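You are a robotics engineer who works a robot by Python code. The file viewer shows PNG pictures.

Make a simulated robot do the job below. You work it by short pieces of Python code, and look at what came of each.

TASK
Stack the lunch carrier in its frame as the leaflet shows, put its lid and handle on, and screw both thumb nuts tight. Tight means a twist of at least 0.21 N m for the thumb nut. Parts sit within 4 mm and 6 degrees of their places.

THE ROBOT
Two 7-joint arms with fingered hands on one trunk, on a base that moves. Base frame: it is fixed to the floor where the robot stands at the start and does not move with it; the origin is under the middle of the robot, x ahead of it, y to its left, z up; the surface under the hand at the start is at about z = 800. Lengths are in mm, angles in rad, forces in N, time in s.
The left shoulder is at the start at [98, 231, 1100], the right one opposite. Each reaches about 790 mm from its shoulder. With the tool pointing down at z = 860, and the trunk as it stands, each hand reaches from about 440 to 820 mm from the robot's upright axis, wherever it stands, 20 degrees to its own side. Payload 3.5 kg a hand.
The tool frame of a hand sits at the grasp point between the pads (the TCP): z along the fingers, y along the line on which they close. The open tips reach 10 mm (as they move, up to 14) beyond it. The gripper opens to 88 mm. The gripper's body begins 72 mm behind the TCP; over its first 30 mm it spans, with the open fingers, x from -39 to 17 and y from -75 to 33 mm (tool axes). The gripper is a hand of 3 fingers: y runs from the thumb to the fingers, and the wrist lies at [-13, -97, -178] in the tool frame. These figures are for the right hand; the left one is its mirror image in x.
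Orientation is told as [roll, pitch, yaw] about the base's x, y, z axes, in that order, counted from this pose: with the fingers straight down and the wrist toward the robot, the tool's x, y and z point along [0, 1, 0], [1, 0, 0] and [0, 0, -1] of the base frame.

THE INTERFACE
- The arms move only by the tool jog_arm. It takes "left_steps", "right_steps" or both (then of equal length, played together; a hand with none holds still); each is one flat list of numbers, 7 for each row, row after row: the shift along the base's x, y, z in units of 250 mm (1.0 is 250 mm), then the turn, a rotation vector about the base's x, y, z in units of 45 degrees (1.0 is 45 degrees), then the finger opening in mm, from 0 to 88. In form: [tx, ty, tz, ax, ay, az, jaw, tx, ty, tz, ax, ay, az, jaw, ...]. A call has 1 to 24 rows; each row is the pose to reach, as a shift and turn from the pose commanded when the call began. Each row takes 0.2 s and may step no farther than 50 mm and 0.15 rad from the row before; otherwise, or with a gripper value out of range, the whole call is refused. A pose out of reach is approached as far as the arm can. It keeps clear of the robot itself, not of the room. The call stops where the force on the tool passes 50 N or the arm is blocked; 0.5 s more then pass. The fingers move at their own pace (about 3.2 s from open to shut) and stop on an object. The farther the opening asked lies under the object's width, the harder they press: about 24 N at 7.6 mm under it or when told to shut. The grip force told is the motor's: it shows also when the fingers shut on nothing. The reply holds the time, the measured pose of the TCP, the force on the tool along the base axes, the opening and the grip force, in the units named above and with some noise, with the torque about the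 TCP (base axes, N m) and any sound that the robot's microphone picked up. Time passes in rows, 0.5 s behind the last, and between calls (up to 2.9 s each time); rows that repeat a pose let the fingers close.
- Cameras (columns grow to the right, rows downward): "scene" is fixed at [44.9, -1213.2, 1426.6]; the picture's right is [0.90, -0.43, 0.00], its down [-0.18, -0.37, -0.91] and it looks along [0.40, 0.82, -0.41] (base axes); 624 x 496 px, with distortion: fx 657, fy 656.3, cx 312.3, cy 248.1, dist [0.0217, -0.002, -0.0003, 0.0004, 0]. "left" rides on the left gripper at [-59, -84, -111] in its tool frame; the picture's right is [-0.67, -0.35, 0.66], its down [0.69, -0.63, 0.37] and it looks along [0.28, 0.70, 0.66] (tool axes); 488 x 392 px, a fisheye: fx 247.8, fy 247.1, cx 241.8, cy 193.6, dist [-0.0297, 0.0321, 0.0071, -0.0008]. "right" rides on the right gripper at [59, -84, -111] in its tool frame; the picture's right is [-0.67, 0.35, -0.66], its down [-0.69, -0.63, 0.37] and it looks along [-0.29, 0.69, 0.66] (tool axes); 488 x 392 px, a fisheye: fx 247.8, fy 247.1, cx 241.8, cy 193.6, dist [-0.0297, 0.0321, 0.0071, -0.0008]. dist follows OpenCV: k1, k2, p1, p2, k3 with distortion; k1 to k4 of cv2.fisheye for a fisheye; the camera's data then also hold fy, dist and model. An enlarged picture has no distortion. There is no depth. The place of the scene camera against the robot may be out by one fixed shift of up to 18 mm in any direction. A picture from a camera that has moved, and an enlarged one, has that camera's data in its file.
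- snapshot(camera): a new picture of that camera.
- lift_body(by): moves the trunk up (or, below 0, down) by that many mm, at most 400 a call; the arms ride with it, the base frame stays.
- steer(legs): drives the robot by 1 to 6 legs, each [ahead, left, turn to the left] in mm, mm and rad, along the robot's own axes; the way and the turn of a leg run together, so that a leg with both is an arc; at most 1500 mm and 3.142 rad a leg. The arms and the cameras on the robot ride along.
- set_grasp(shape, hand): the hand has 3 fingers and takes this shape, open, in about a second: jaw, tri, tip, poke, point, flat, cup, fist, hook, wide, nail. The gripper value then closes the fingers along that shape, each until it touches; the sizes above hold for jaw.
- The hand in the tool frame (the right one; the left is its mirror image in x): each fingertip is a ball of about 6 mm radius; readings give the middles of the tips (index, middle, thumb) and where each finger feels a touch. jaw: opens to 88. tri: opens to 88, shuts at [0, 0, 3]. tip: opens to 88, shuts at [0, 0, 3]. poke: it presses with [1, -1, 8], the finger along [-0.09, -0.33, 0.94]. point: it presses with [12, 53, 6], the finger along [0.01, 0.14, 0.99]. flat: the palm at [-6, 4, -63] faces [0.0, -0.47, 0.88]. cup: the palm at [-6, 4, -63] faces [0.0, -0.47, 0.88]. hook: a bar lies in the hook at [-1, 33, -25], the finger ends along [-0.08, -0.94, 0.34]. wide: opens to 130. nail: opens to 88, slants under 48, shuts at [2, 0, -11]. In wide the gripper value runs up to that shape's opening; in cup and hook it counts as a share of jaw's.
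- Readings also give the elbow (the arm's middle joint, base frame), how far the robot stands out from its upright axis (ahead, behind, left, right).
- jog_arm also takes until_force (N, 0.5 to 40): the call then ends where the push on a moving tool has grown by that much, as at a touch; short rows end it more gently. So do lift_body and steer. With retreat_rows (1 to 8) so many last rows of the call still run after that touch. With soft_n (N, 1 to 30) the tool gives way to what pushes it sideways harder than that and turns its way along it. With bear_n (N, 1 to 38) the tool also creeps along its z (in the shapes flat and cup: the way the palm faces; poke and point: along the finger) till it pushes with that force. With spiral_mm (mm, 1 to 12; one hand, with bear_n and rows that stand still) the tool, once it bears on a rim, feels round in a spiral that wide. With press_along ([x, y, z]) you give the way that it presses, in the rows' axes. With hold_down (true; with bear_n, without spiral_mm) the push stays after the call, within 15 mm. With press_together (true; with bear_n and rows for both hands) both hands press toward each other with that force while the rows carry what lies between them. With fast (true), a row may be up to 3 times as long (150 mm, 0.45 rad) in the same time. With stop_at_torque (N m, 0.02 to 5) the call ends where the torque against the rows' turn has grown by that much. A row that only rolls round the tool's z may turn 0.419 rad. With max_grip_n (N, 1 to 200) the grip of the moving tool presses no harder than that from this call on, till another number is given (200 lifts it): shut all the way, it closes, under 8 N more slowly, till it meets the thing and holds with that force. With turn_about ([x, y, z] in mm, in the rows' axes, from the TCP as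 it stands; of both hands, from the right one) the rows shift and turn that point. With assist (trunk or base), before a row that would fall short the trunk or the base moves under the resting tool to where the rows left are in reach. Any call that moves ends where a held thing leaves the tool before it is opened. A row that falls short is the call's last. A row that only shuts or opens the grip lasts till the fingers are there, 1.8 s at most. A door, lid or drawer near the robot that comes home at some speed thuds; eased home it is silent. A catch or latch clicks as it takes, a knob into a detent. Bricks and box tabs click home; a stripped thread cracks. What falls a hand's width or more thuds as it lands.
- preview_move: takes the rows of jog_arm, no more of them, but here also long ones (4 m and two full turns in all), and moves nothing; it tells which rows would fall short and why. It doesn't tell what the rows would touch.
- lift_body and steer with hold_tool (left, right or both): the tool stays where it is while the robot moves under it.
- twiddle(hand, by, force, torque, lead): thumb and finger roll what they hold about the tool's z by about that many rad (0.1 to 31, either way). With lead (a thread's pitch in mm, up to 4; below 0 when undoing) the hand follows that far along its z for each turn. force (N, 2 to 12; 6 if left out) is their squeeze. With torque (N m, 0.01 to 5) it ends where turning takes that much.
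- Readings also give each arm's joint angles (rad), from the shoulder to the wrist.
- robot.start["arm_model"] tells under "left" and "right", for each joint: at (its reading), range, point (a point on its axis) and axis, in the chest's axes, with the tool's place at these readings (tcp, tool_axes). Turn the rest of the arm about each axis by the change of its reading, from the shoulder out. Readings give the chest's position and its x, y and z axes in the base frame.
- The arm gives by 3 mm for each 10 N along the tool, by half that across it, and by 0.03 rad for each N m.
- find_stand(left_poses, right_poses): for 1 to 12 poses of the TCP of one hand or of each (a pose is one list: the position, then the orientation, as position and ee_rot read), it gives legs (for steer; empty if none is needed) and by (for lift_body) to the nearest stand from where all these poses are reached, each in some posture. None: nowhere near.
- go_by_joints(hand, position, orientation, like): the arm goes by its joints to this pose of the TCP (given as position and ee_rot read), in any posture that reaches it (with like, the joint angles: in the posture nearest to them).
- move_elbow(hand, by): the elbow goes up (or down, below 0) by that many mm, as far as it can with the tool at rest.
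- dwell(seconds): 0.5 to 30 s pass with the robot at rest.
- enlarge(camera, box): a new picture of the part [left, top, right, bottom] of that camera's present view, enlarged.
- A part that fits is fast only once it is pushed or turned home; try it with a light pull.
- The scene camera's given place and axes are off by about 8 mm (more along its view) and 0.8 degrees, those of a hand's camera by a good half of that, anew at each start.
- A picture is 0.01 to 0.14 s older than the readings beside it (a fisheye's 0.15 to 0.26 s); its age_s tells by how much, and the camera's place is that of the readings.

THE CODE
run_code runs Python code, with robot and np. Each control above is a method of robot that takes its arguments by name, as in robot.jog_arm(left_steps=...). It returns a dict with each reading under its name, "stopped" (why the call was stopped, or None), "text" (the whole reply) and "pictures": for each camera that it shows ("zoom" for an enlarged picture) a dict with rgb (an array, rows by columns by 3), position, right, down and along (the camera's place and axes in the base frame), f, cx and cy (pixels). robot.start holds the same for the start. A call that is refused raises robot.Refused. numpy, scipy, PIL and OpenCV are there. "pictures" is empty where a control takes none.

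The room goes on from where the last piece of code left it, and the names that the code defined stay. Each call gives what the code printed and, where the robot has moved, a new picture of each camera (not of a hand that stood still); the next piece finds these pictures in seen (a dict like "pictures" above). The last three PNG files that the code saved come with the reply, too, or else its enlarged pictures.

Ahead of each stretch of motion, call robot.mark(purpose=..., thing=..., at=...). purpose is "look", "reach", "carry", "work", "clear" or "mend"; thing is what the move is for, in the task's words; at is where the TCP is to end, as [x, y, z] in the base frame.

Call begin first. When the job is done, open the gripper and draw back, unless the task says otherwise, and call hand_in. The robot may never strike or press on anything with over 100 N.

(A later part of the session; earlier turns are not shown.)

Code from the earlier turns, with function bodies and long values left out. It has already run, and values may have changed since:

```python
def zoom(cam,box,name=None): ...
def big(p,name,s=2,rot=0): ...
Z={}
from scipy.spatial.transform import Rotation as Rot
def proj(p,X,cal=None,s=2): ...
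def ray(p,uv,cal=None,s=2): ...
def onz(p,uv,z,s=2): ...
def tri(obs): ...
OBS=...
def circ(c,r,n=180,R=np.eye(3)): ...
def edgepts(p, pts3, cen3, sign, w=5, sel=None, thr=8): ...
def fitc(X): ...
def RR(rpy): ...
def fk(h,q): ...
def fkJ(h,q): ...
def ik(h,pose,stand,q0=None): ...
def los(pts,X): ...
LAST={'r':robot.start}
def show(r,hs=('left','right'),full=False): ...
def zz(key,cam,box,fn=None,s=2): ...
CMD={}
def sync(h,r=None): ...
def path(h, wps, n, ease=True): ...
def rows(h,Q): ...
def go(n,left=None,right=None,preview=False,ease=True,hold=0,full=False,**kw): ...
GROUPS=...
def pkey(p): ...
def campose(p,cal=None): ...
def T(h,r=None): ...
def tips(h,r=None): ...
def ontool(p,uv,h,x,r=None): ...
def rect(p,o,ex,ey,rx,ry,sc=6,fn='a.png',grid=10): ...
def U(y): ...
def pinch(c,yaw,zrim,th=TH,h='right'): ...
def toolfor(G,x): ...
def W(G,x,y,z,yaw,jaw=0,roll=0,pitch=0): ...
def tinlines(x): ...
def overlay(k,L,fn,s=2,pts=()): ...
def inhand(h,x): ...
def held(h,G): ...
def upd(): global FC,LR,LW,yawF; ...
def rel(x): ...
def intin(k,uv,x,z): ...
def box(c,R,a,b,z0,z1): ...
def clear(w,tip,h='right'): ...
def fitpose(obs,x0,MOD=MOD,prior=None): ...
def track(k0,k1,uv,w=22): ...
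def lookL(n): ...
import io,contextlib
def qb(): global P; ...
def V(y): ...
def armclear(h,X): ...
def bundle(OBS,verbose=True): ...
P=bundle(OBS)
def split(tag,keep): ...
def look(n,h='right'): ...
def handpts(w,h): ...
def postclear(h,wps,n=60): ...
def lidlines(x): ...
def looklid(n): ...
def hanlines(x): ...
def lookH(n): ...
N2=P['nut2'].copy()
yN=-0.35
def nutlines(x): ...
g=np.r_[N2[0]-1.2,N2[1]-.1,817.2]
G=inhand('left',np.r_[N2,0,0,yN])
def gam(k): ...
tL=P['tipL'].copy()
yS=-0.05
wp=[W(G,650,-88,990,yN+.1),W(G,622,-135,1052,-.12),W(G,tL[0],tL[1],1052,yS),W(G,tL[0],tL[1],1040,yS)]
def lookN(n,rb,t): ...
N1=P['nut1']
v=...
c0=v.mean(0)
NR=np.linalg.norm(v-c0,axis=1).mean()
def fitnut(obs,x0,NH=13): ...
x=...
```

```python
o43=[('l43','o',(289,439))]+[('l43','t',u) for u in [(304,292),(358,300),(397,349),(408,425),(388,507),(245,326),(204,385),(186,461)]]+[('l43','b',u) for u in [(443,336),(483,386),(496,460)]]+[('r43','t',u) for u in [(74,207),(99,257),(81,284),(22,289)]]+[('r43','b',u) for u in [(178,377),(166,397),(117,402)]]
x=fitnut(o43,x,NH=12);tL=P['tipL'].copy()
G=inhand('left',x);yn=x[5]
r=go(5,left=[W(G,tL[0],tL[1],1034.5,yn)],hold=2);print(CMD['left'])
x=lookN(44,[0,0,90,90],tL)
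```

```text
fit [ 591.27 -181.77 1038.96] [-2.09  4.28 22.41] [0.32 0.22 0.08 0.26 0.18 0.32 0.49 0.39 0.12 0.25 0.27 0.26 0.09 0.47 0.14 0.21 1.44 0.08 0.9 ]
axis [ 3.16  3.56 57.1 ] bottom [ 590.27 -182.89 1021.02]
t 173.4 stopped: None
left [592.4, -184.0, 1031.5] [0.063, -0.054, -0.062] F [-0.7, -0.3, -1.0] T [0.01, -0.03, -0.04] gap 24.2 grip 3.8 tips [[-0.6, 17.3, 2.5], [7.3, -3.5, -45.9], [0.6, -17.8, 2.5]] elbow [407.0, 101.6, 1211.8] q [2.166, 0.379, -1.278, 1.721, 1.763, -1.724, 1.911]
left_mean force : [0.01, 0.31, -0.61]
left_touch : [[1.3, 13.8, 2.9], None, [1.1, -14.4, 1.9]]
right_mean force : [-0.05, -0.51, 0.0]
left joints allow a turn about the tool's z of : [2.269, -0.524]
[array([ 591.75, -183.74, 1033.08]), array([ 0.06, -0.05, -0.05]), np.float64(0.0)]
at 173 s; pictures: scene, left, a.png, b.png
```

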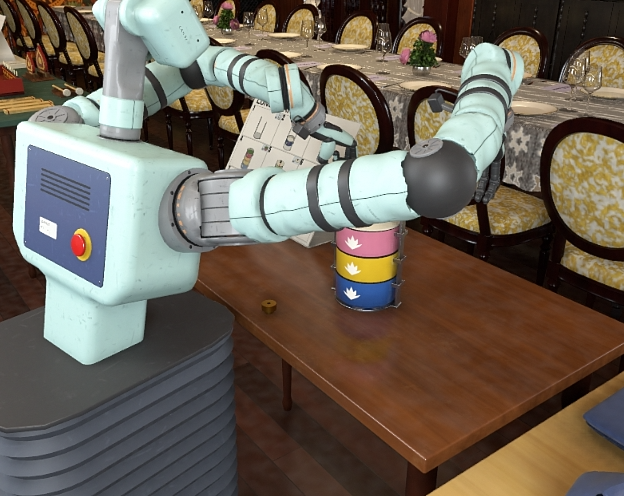

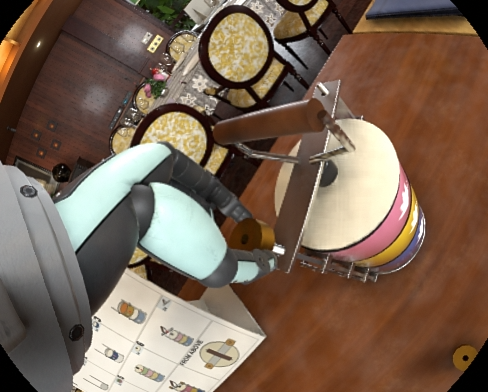

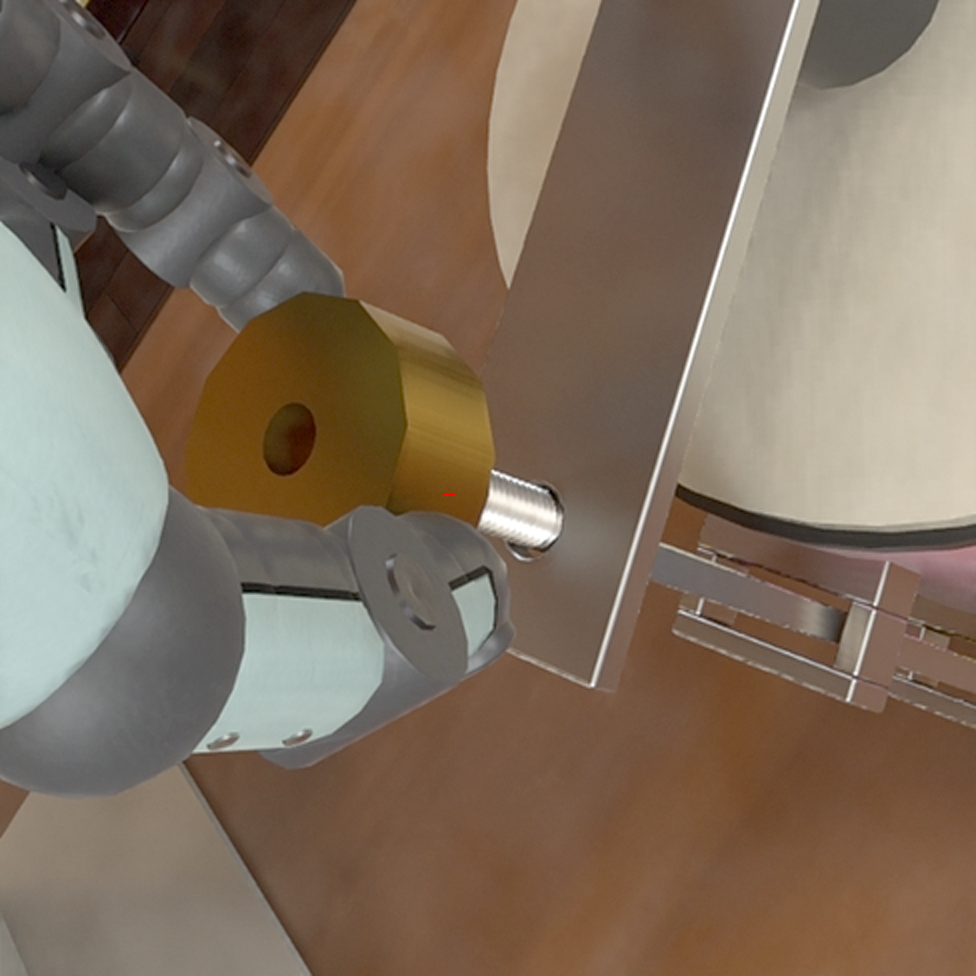

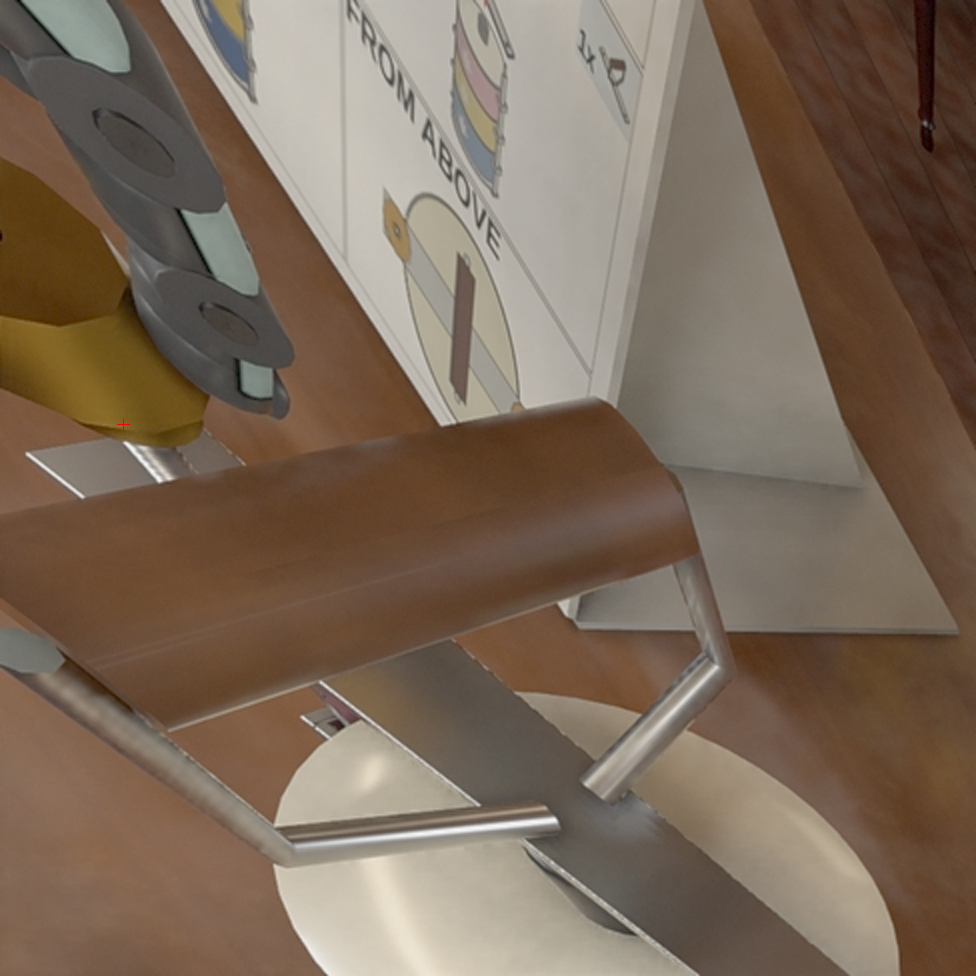

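```python
OBS['hc3']+=[('l44',(592,688)),('r44',(26,454))];OBS['pk2b']+=[('l44',(850,707)),('r44',(300,717))];OBS['leaf'].append(('r44',(959,631)));OBS['he1']+=[('r43',(18,650)),('r44',(21,651))]
zz('l44w','left',[200,70,450,320],'a.png');print(proj(Z['l44w'],[P['tipR'],P['hc1n'],P['he1'],P['footLn']]))
x43=fitnut(o43,x,NH=12)
for z in(-31.5,-32.5,-33.5):print(intin('l43',(535,519),np.r_[x43],z))
```

```text
[[363.84 163.61]
 [433.62 140.86]
 [364.75 261.14]
 [546.48 751.62]]
fit [ 591.98 -181.27 1037.45] [-10.9    2.55 -10.11] [0.67 0.3  0.5  0.84 0.96 1.12 1.32 1.79 1.75 0.81 0.79 0.58 2.2  2.94 0.78 0.23 3.26 1.21 1.36]
axis [ 4.37 10.23 56.21] bottom [ 590.61 -184.48 1019.79]
[ -1.41   1.12 -31.5 ]
[ -0.74   1.85 -32.5 ]
[ -0.07   2.59 -33.5 ]
at 173 s; pictures: a.png
```

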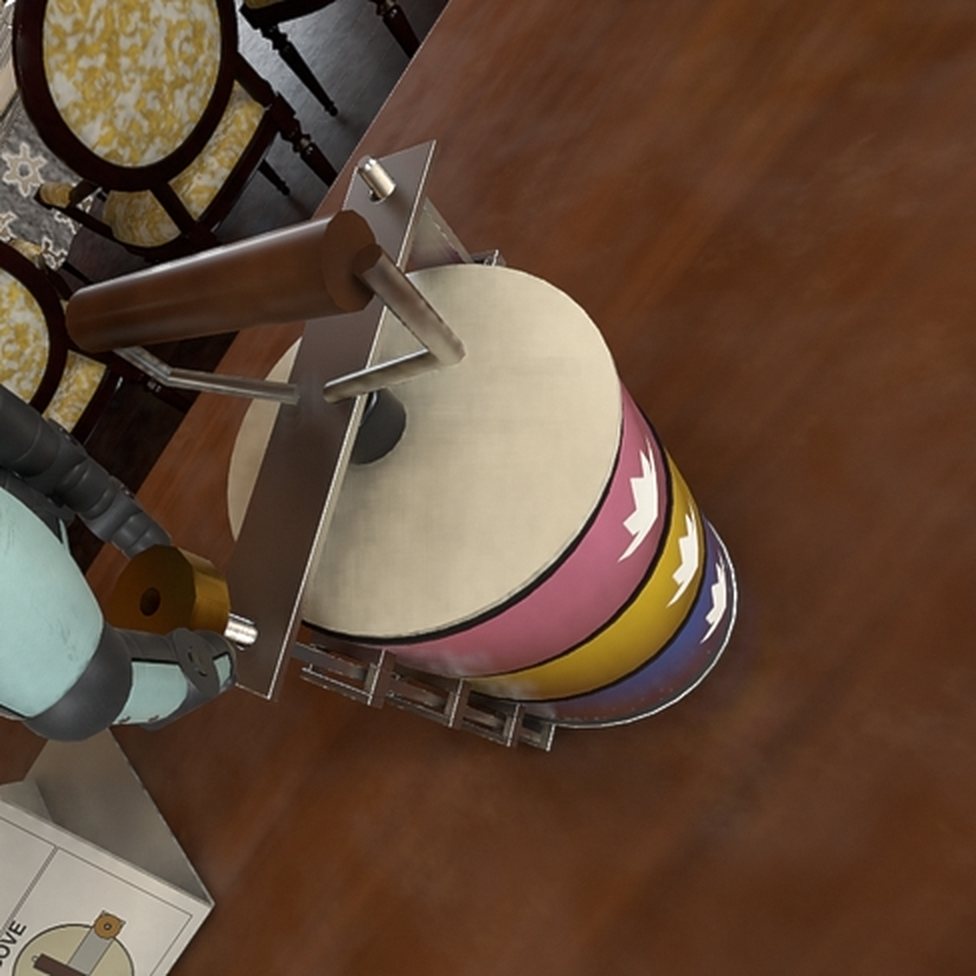

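```python
for n,u in dict(tipR=(367,165),hc1n=(435,139),he1=(367,259),footLn=(547,751)).items():OBS[n].append(('l44w',u))
qb();print(P['tipL'])
o44=[('l44',t,u) for k,t,u in o43 if k=='l43']+[('r44','t',u) for u in [(103,235),(129,286),(111,317),(57,325)]]+[('r44','b',u) for u in [(201,422)]]
x=fitnut(o44,held('left',G),NH=12)
def nutwire(x):
    R=Rot.from_euler('xyz',x[3:]).as_matrix();return [circ(x[:3]+R@[0,0,z],rr,n,R) for z,rr,n in((0,NR,13),(0,3.1,30),(-12,NR,13),(-18,9.3,40))]
overlay('r44',nutwire(x),'b.png');overlay('l44',nutwire(x)+[circ(P['tipL']-[0,0,z],3) for z in(1,12)],'a.png')
```

```text
[ 628.15 -239.95 1013.83] 32.37091971573586 135.56917128328794
[ 591.86 -182.7  1013.98]
fit [ 591.91 -181.92 1035.86] [-0.41 -0.84 22.15] [0.33 0.16 0.06 0.15 0.02 0.38 0.42 0.28 0.26 0.17 0.26 0.22 0.35 0.49 0.42 0.28 0.18]
axis [-0.93  0.06 57.29] bottom [ 592.2  -181.94 1017.86]
at 173 s; pictures: b.png, a.png
```

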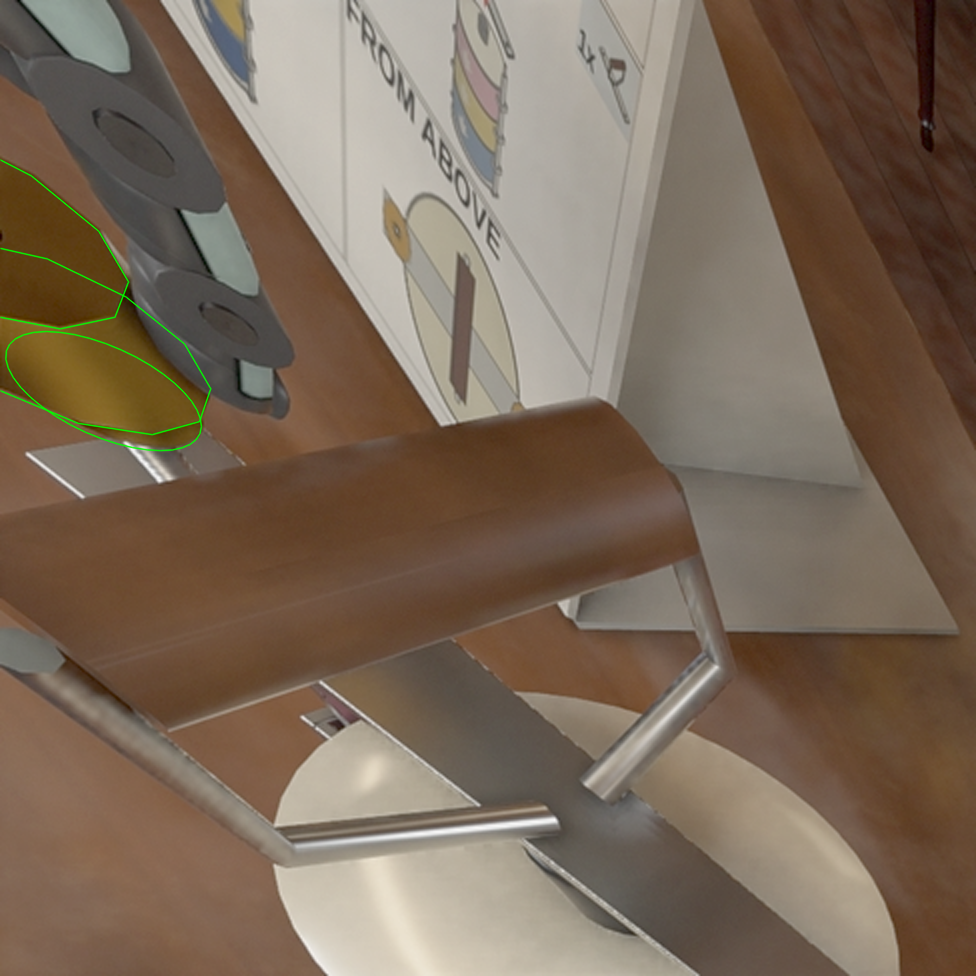

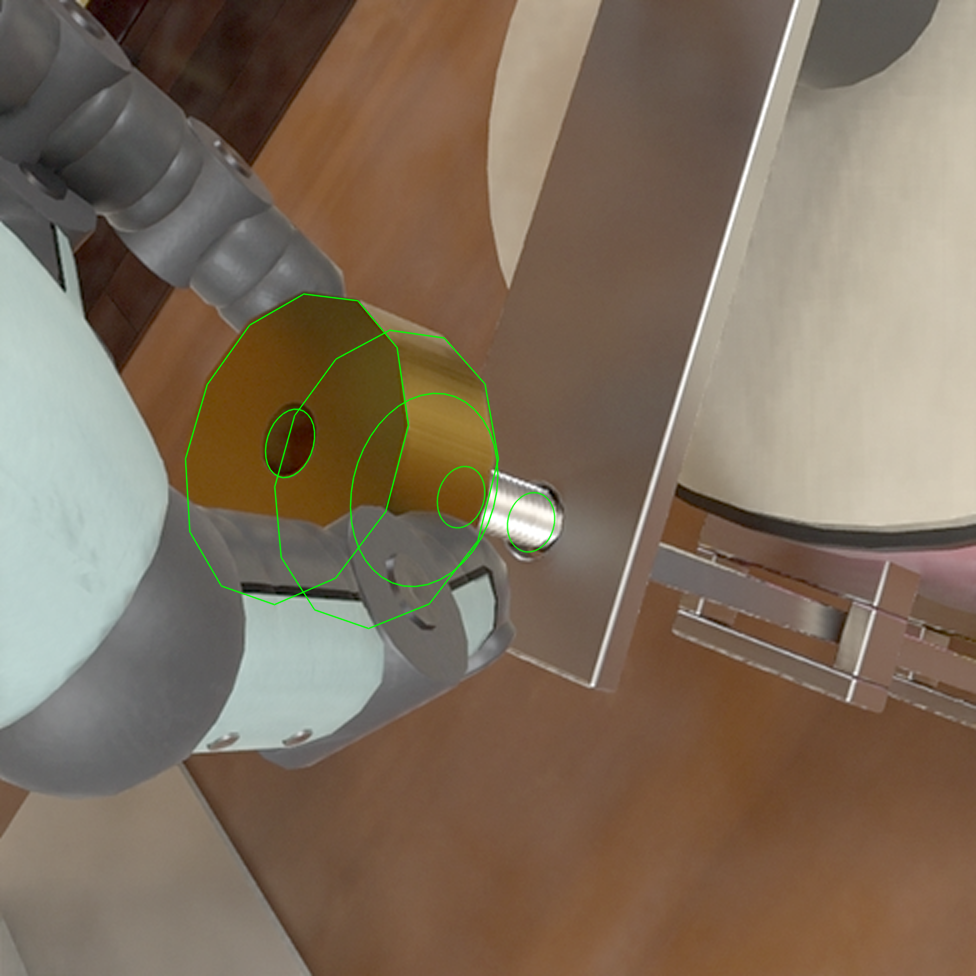

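```python
G=inhand('left',x);yn=x[5];tL=P['tipL']+[0,-.15,0]
r=go(8,left=[W(G,tL[0],tL[1],1034,yn),W(G,tL[0],tL[1],1025,yn)],until_force=2.5,ease=False);print(held('left',G))
x=lookN(45,[0,0,90,90],tL)
```

```text
t 175.5 stopped: None
left [591.4, -184.6, 1021.9] [0.064, -0.037, -0.063] F [1.2, -0.1, -1.9] T [-0.03, 0.0, -0.01] gap 24.6 grip 3.7 tips [[-0.6, 17.3, 2.5], [7.3, -3.5, -45.9], [0.6, -17.8, 2.5]] elbow [403.9, 104.5, 1203.5] q [2.15, 0.37, -1.29, 1.723, 1.754, -1.716, 1.915]
left_touch : [[0.9, 13.6, 2.5], None, [1.1, -13.1, 1.3]]
left joints allow a turn about the tool's z of : [2.269, -0.524]
[ 591.86 -182.85 1025.      0.      0.      0.39]
at 176 s; pictures: scene, left, a.png, b.png
```

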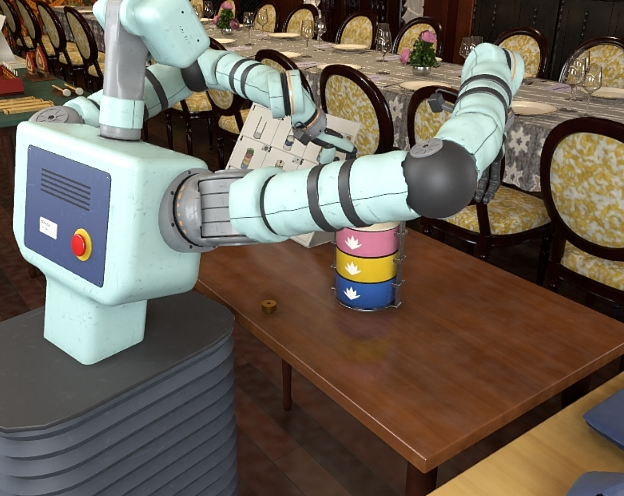

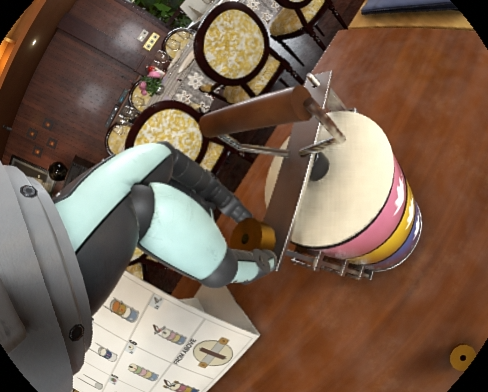

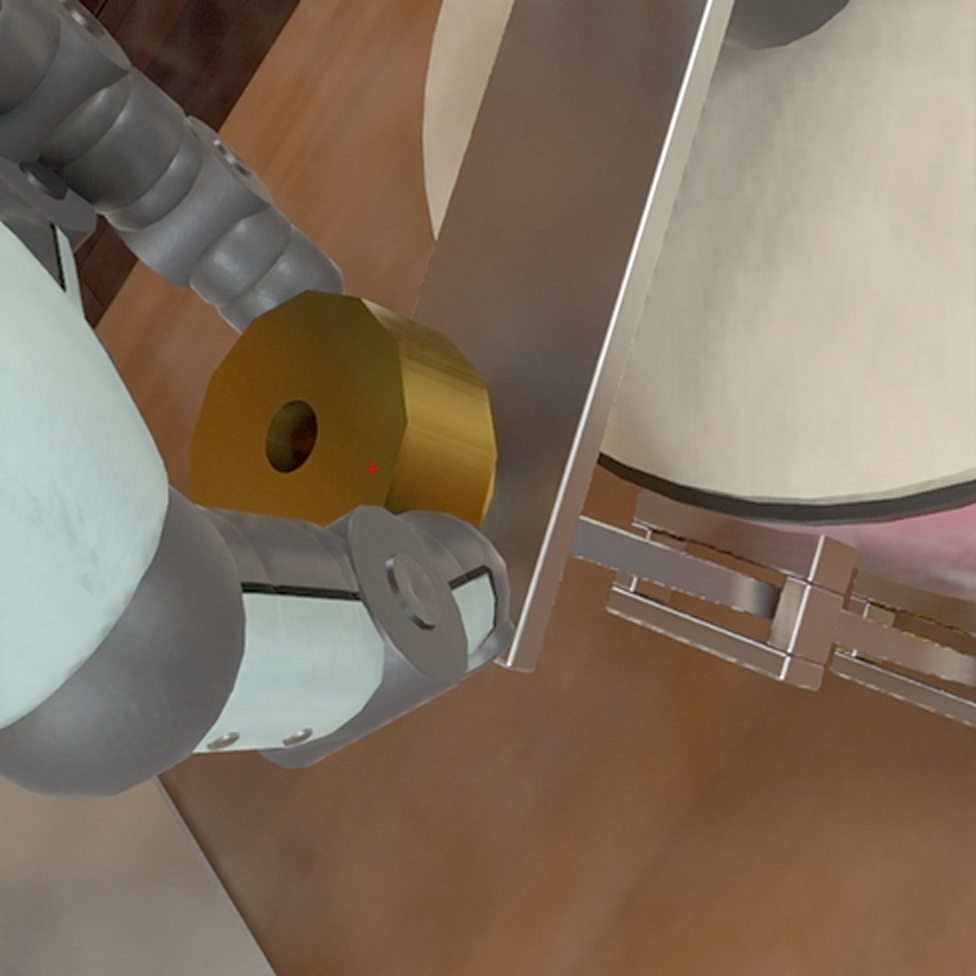

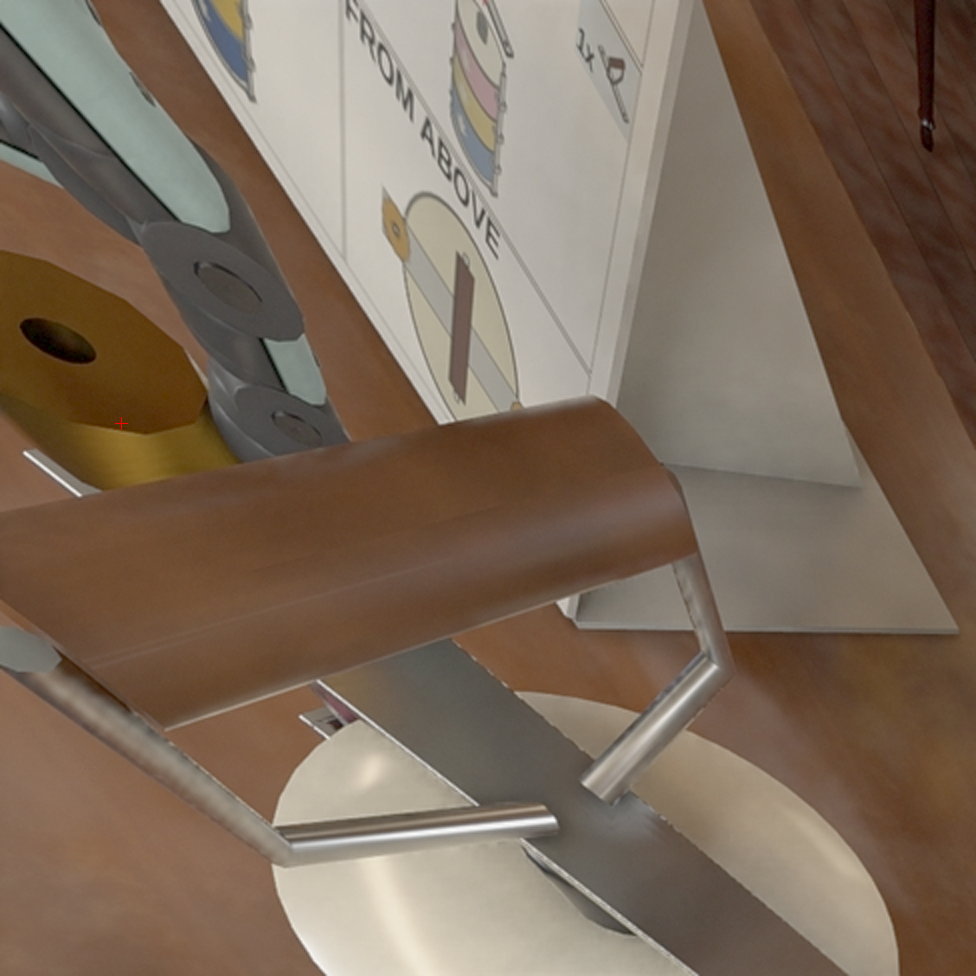

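```python
def nutz(k,uv,t):
    c,d=ray(Z[k],uv);s=((t[:2]-c[:2])@d[:2])/(d[:2]@d[:2]);return c+s*d
print(nutz('r45',(58,340),tL))
r=go(8,left=[W(G,tL[0],tL[1],1017,yn)],until_force=2.5,ease=False);print(held('left',G))
x=lookN(46,[0,0,90,90],tL)
```

```text
[ 592.92 -182.51 1024.12]
t 176.8 stopped: stopped in row 4 (left hand): the force on the tool changed by as much as was asked; the commanded pose now lies on the row's line, as far along as the tool got
left [591.2, -184.5, 1021.5] [0.064, -0.039, -0.063] F [1.2, -2.1, 1.0] T [-0.01, -0.03, -0.04] gap 23.0 grip 4.2 tips [[-0.1, 18.0, 4.1], [7.3, -3.5, -45.9], [0.6, -17.8, 2.5]] elbow [407.9, 104.3, 1204.6] q [2.15, 0.372, -1.29, 1.726, 1.752, -1.714, 1.915]
left_touch : [[0.8, 13.6, 3.8], None, [0.7, -12.8, 2.3]]
left joints allow a turn about the tool's z of : [2.269, -0.524]
stopped in row 4 (left hand) : the force on the tool changed by as much as was asked; the commanded pose now lies on the row's line, as far along as the tool got
[ 591.42 -182.67 1024.27   -0.     -0.      0.38]
at 177 s; pictures: scene, a.png, b.png
```

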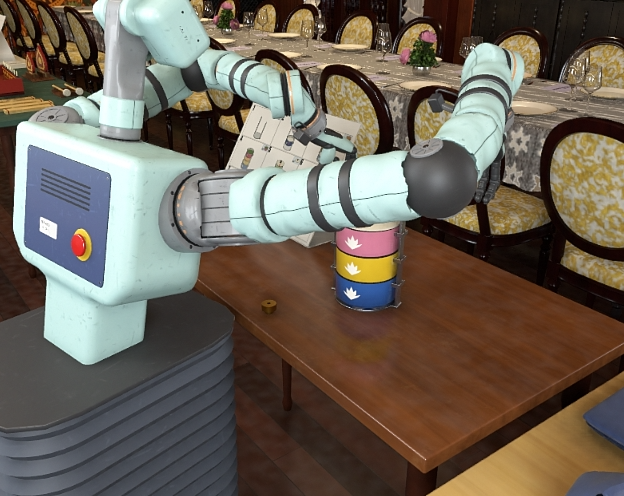

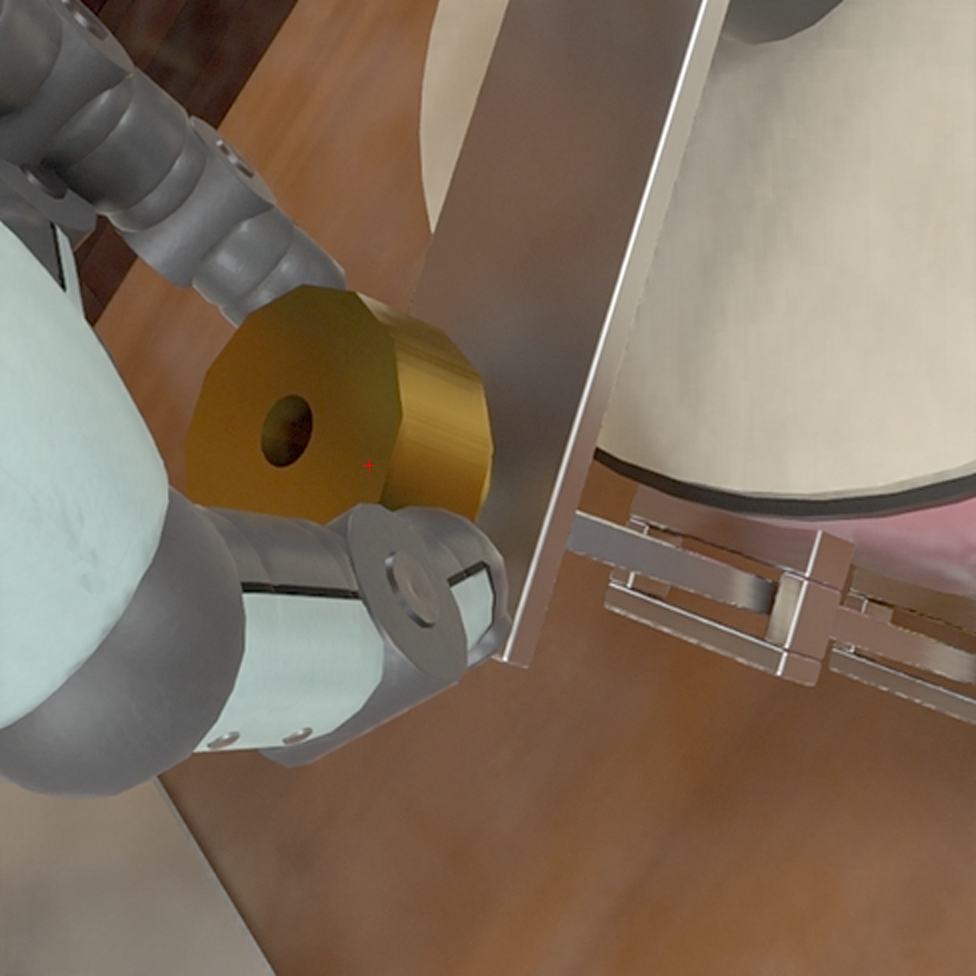

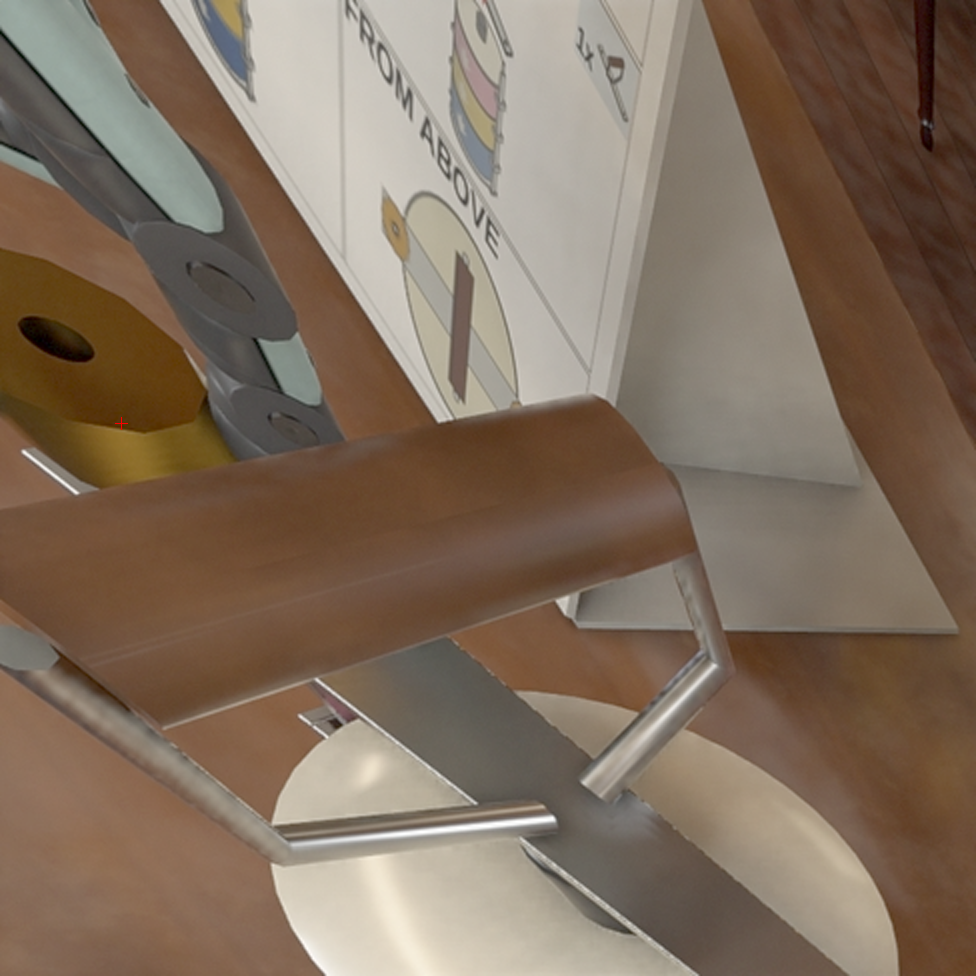

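```python
import inspect
print(LAST['r']['text'][:2500])
print(CMD)
lookN(47,[0,0,90,90],tL)
```

```text
time_s: 176.8
left_position: [591.2, -184.5, 1021.5]
left_ee_rot: [0.064, -0.039, -0.063]
left_ft_force: [1.2, -2.1, 1.0]
left_ft_torque: [-0.01, -0.03, -0.04]
left_finger_gap: 23.0
left_grasp_force: 4.2
left_shape: tip
left_fingertips: [[-0.1, 18.0, 4.1], [7.3, -3.5, -45.9], [0.6, -17.8, 2.5]]
left_touch: [[0.8, 13.6, 3.8], -, [0.7, -12.8, 2.3]]
left_joint angles: [2.15, 0.372, -1.29, 1.726, 1.752, -1.714, 1.915]
left_elbow: [407.9, 104.3, 1204.6]
right_position: [721.3, -420.9, 1056.5]
right_ee_rot: [-0.003, 0.364, 0.502]
right_ft_force: [-0.3, 0.0, -0.4]
right_ft_torque: [-0.01, -0.01, 0.01]
right_finger_gap: 39.1
right_grasp_force: 0.1
right_shape: wide
right_fingertips: [[5.0, 25.5, 3.5], [-9.3, 26.0, 2.1], [1.0, -27.7, 3.3]]
right_joint angles: [1.522, 1.827, -0.962, 1.751, 2.424, -1.873, 0.878]
right_elbow: [486.0, -618.7, 1180.6]
left joints allow a turn about the tool's z of: [2.269, -0.524]
trunk travel left (down, up): [-164.0, 290.0]
robot x, y, heading: [134.7, -210.4, 0.409]
stands out: [517.0, 254.0, 298.0, 588.0]
chest position: [171.3, -195.5, 1082.0]
chest axes: [[0.8919, 0.3931, -0.2236], [-0.4028, 0.9153, 0.0024], [0.2056, 0.0879, 0.9747]]
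stopped in row 4 (left hand): the force on the tool changed by as much as was asked; the commanded pose now lies on the row's line, as far along as the tool got
{'left': [array([ 591.2, -184.5, 1021.5]), array([ 0.06, -0.04, -0.06]), np.float64(0.0)], 'right': [array([ 720., -420., 1055.]), array([0.  , 0.37, 0.5 ]), np.float64(40.0)]}
at 177 s; pictures: a.png, b.png
```

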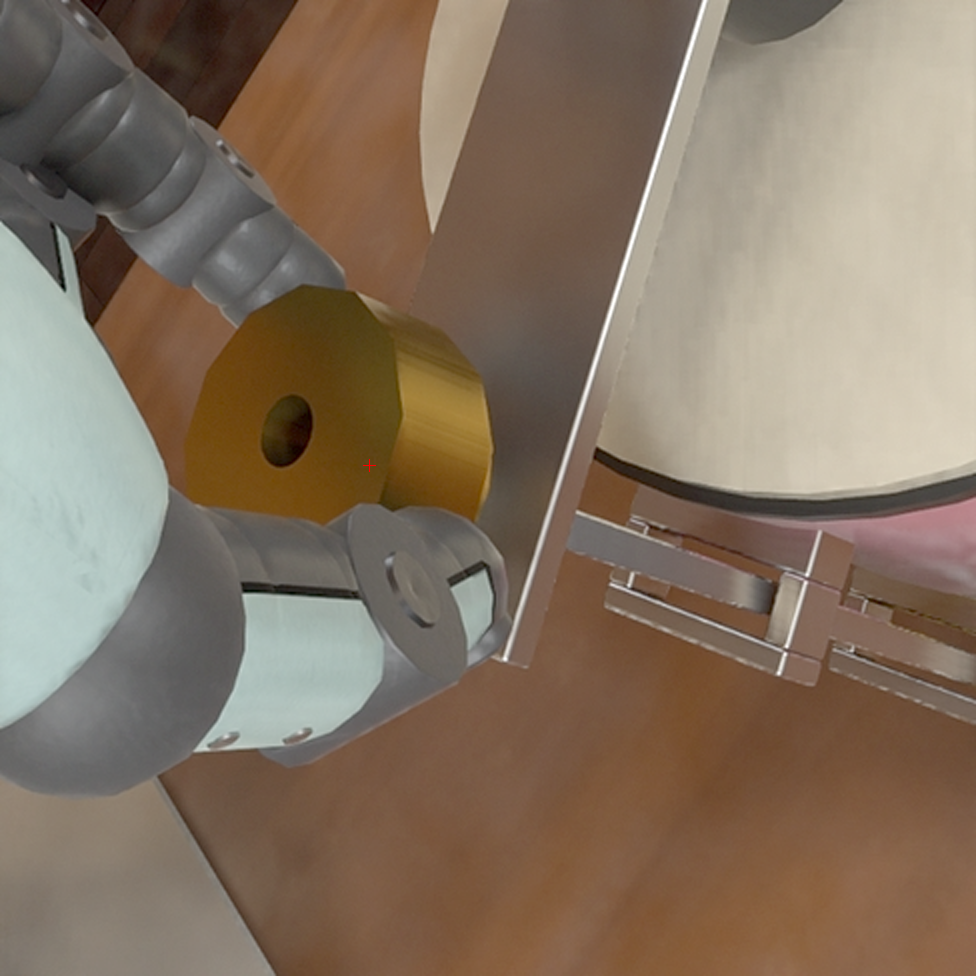

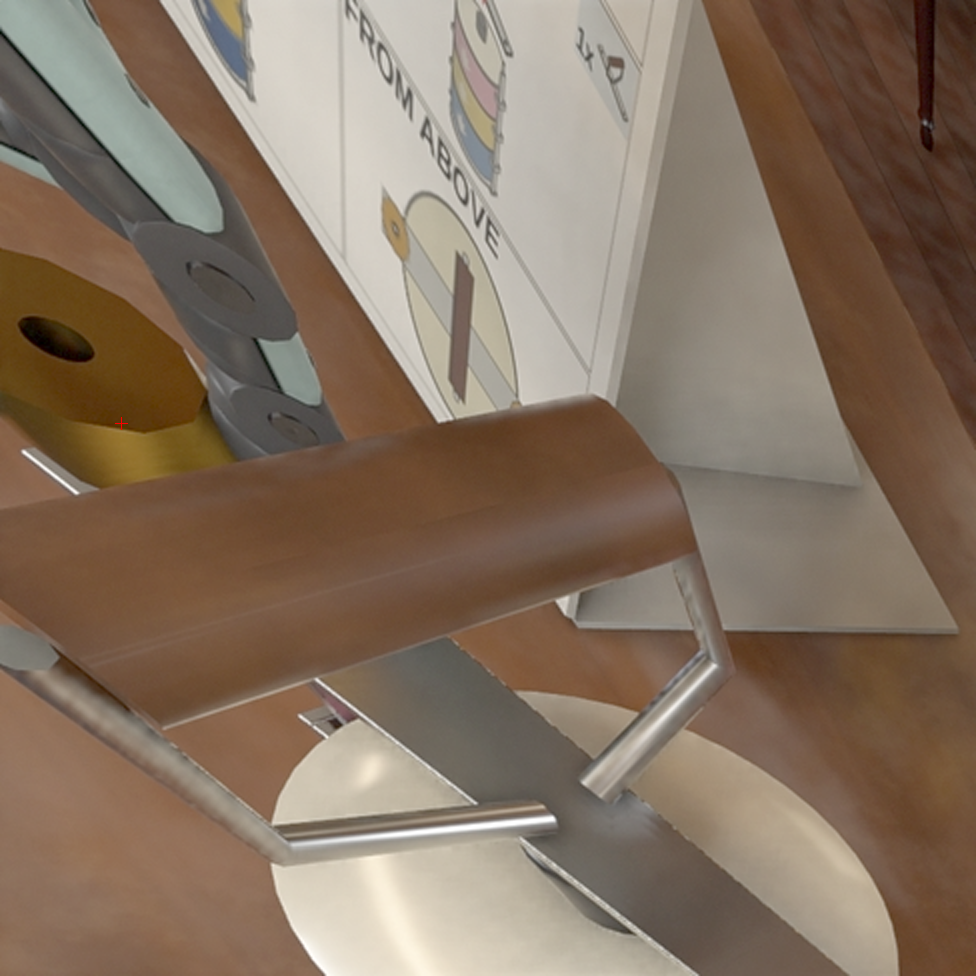

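```python
robot.mark(purpose='work',thing='thumb nut',at=[591.2,-184.5,1021])
r=robot.twiddle(hand='left',by=3.5,force=6,torque=0.26,lead=1.0);show(r,full=True)
sync('left');CMD['left'][2]=r['left_finger_gap']
lookN(48,[0,0,90,90],tL)
```

```text
time_s: 193.4
left_position: [591.3, -184.4, 1020.2]
left_ee_rot: [0.064, -0.039, -0.063]
left_ft_force: [0.2, 0.5, 0.3]
left_ft_torque: [0.0, -0.02, 0.01]
left_finger_gap: 32.6
left_grasp_force: 0.0
left_shape: tip
left_fingertips: [[-0.5, 21.9, 3.7], [6.8, -2.1, -40.4], [-0.6, -23.7, 1.4]]
left_joint angles: [2.15, 0.37, -1.292, 1.726, 1.751, -1.714, 1.918]
left_elbow: [407.9, 104.3, 1204.6]
right_position: [721.3, -420.8, 1056.6]
right_ee_rot: [-0.003, 0.364, 0.502]
right_ft_force: [0.1, 0.2, 0.6]
right_ft_torque: [0.01, 0.0, 0.01]
right_finger_gap: 39.1
right_grasp_force: 0.1
right_shape: wide
right_fingertips: [[5.0, 25.5, 3.5], [-9.3, 26.0, 2.1], [1.0, -27.7, 3.3]]
right_joint angles: [1.52, 1.827, -0.962, 1.751, 2.424, -1.873, 0.878]
right_elbow: [486.0, -618.7, 1180.6]
trunk travel left (down, up): [-164.0, 290.0]
robot x, y, heading: [134.7, -210.3, 0.409]
stands out: [517.0, 254.0, 298.0, 588.0]
chest position: [171.1, -195.2, 1082.0]
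chest axes: [[0.8919, 0.3931, -0.2236], [-0.4029, 0.9153, 0.0021], [0.2055, 0.0882, 0.9747]]
fingers rolled: 3.508
strokes: 8
at 193 s; pictures: scene, left, a.png, b.png
```

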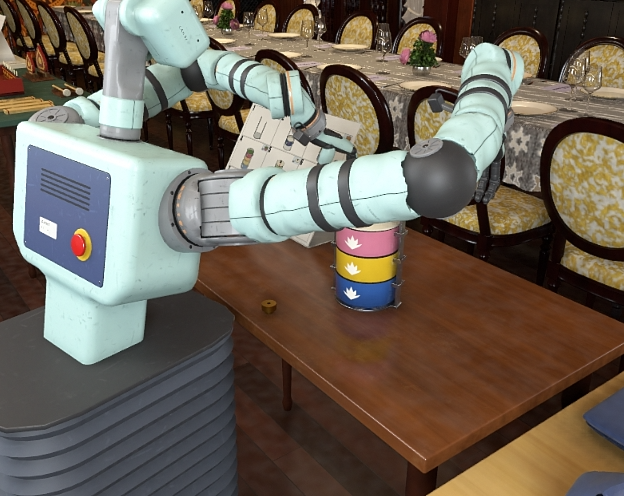

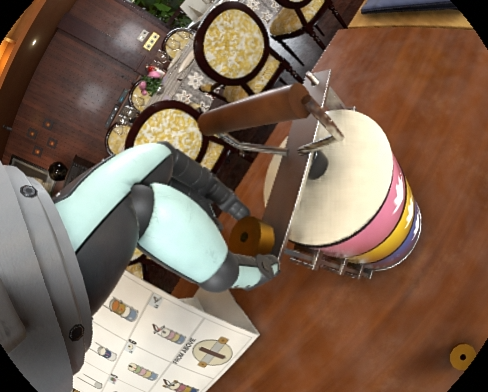

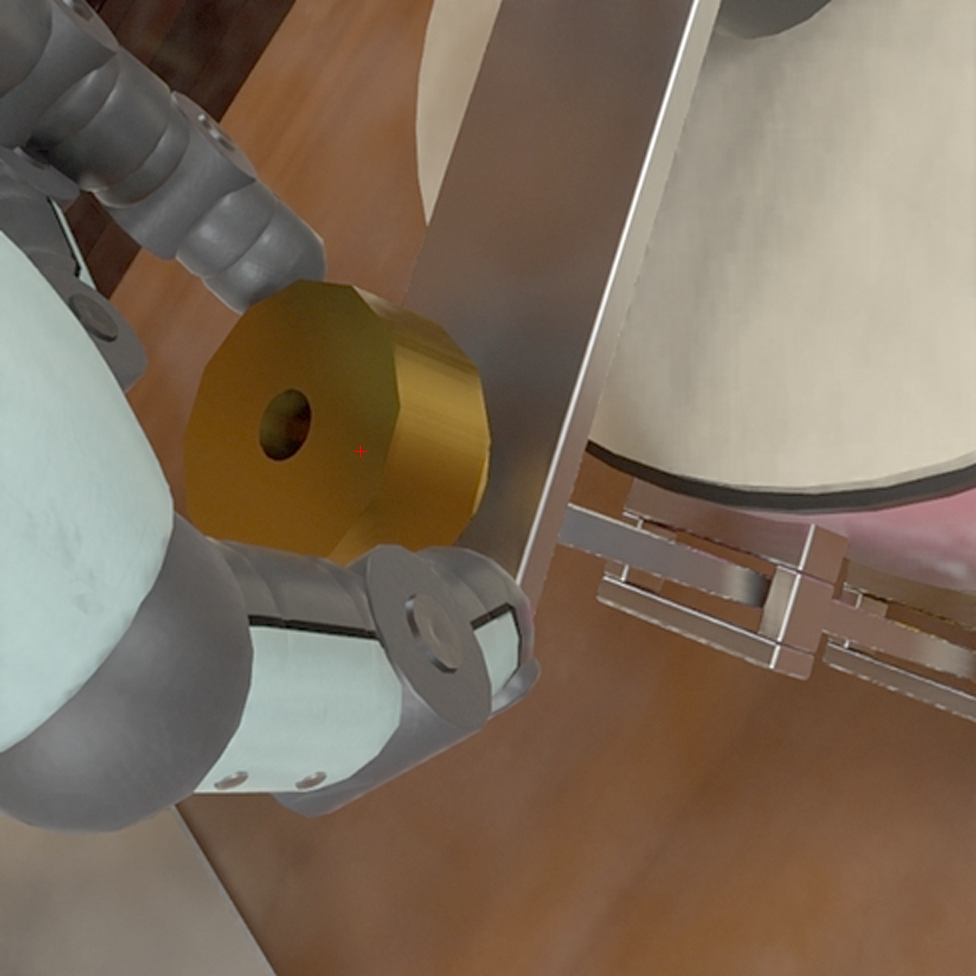

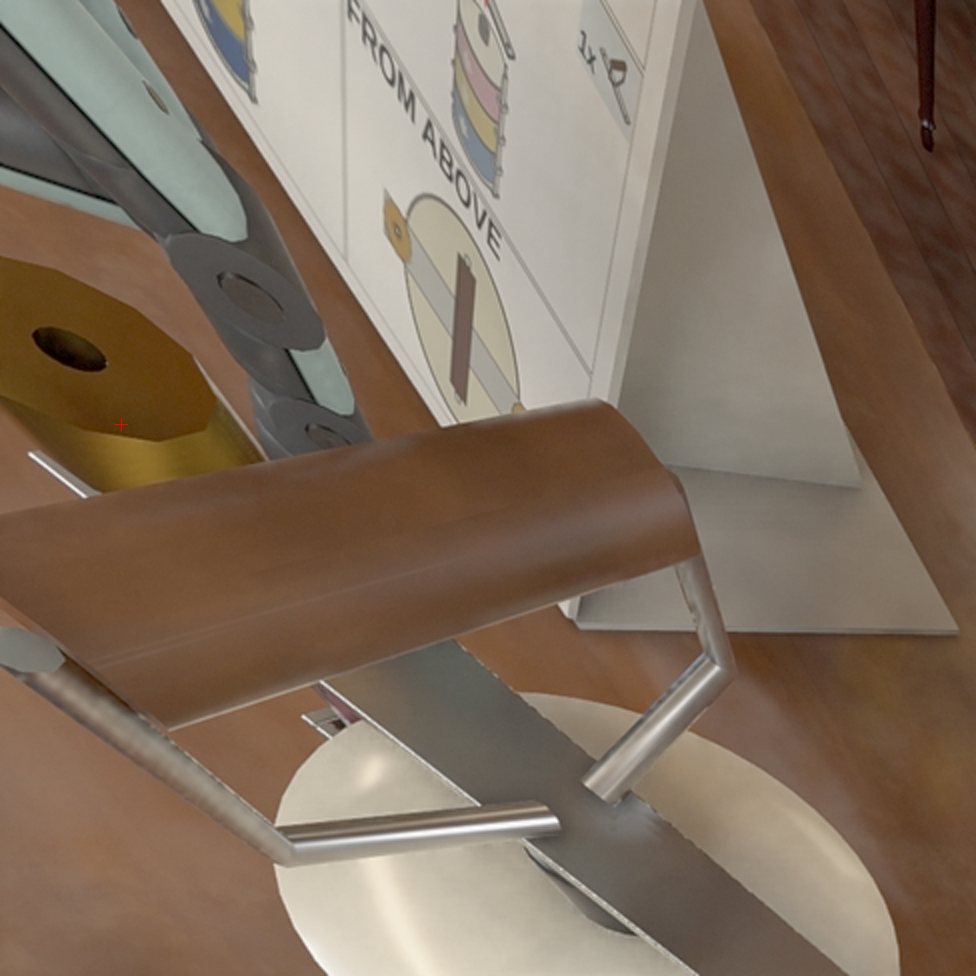

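```python
print(nutz('r47',(57,338),tL),nutz('r48',(69,348),tL))
robot.mark(purpose='work',thing='thumb nut',at=[591.7,-183.5,1017])
go(2,left=[[591.7,-183.5,1020.0,0,0,-0.063,32.6]],max_grip_n=200)
r=robot.twiddle(hand='left',by=12,force=8,torque=0.26,lead=1.0);show(r,['left'])
sync('left');CMD['left'][2]=r['left_finger_gap']
lookN(49,[0,0,90,90],tL)
```

```text
[ 592.95 -182.5  1024.32] [ 593.35 -182.37 1023.34]
t 194.3 stopped: None
left [592.3, -183.4, 1020.1] [0.0, 0.001, -0.059] F [-0.4, 0.0, 0.1] T [-0.02, -0.04, 0.01] gap 33.0 grip 0.1 tips [[-0.5, 21.9, 3.7], [7.7, -2.3, -38.8], [-0.6, -23.7, 1.4]] elbow [408.2, 111.0, 1195.4] q [2.115, 0.389, -1.264, 1.716, 1.77, -1.679, 1.885]
left joints allow a turn about the tool's z of : [2.269, -0.698]
t 224.8 stopped: None
left [592.9, -185.0, 1017.0] [-0.002, 0.002, -0.059] F [-0.7, 1.0, -0.2] T [0.02, -0.01, -0.03] gap 29.6 grip 0.0 tips [[-3.6, 21.1, 4.3], [7.2, -3.3, -39.5], [5.4, -21.9, 3.0]] elbow [408.4, 110.7, 1192.0] q [2.112, 0.389, -1.265, 1.716, 1.768, -1.676, 1.883]
left_mean force : [0.95, -0.41, 0.04]
right_mean force : [0.08, -0.19, 0.01]
fingers rolled : 12.252
strokes : 14
at 225 s; pictures: scene, left, a.png, b.png
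```

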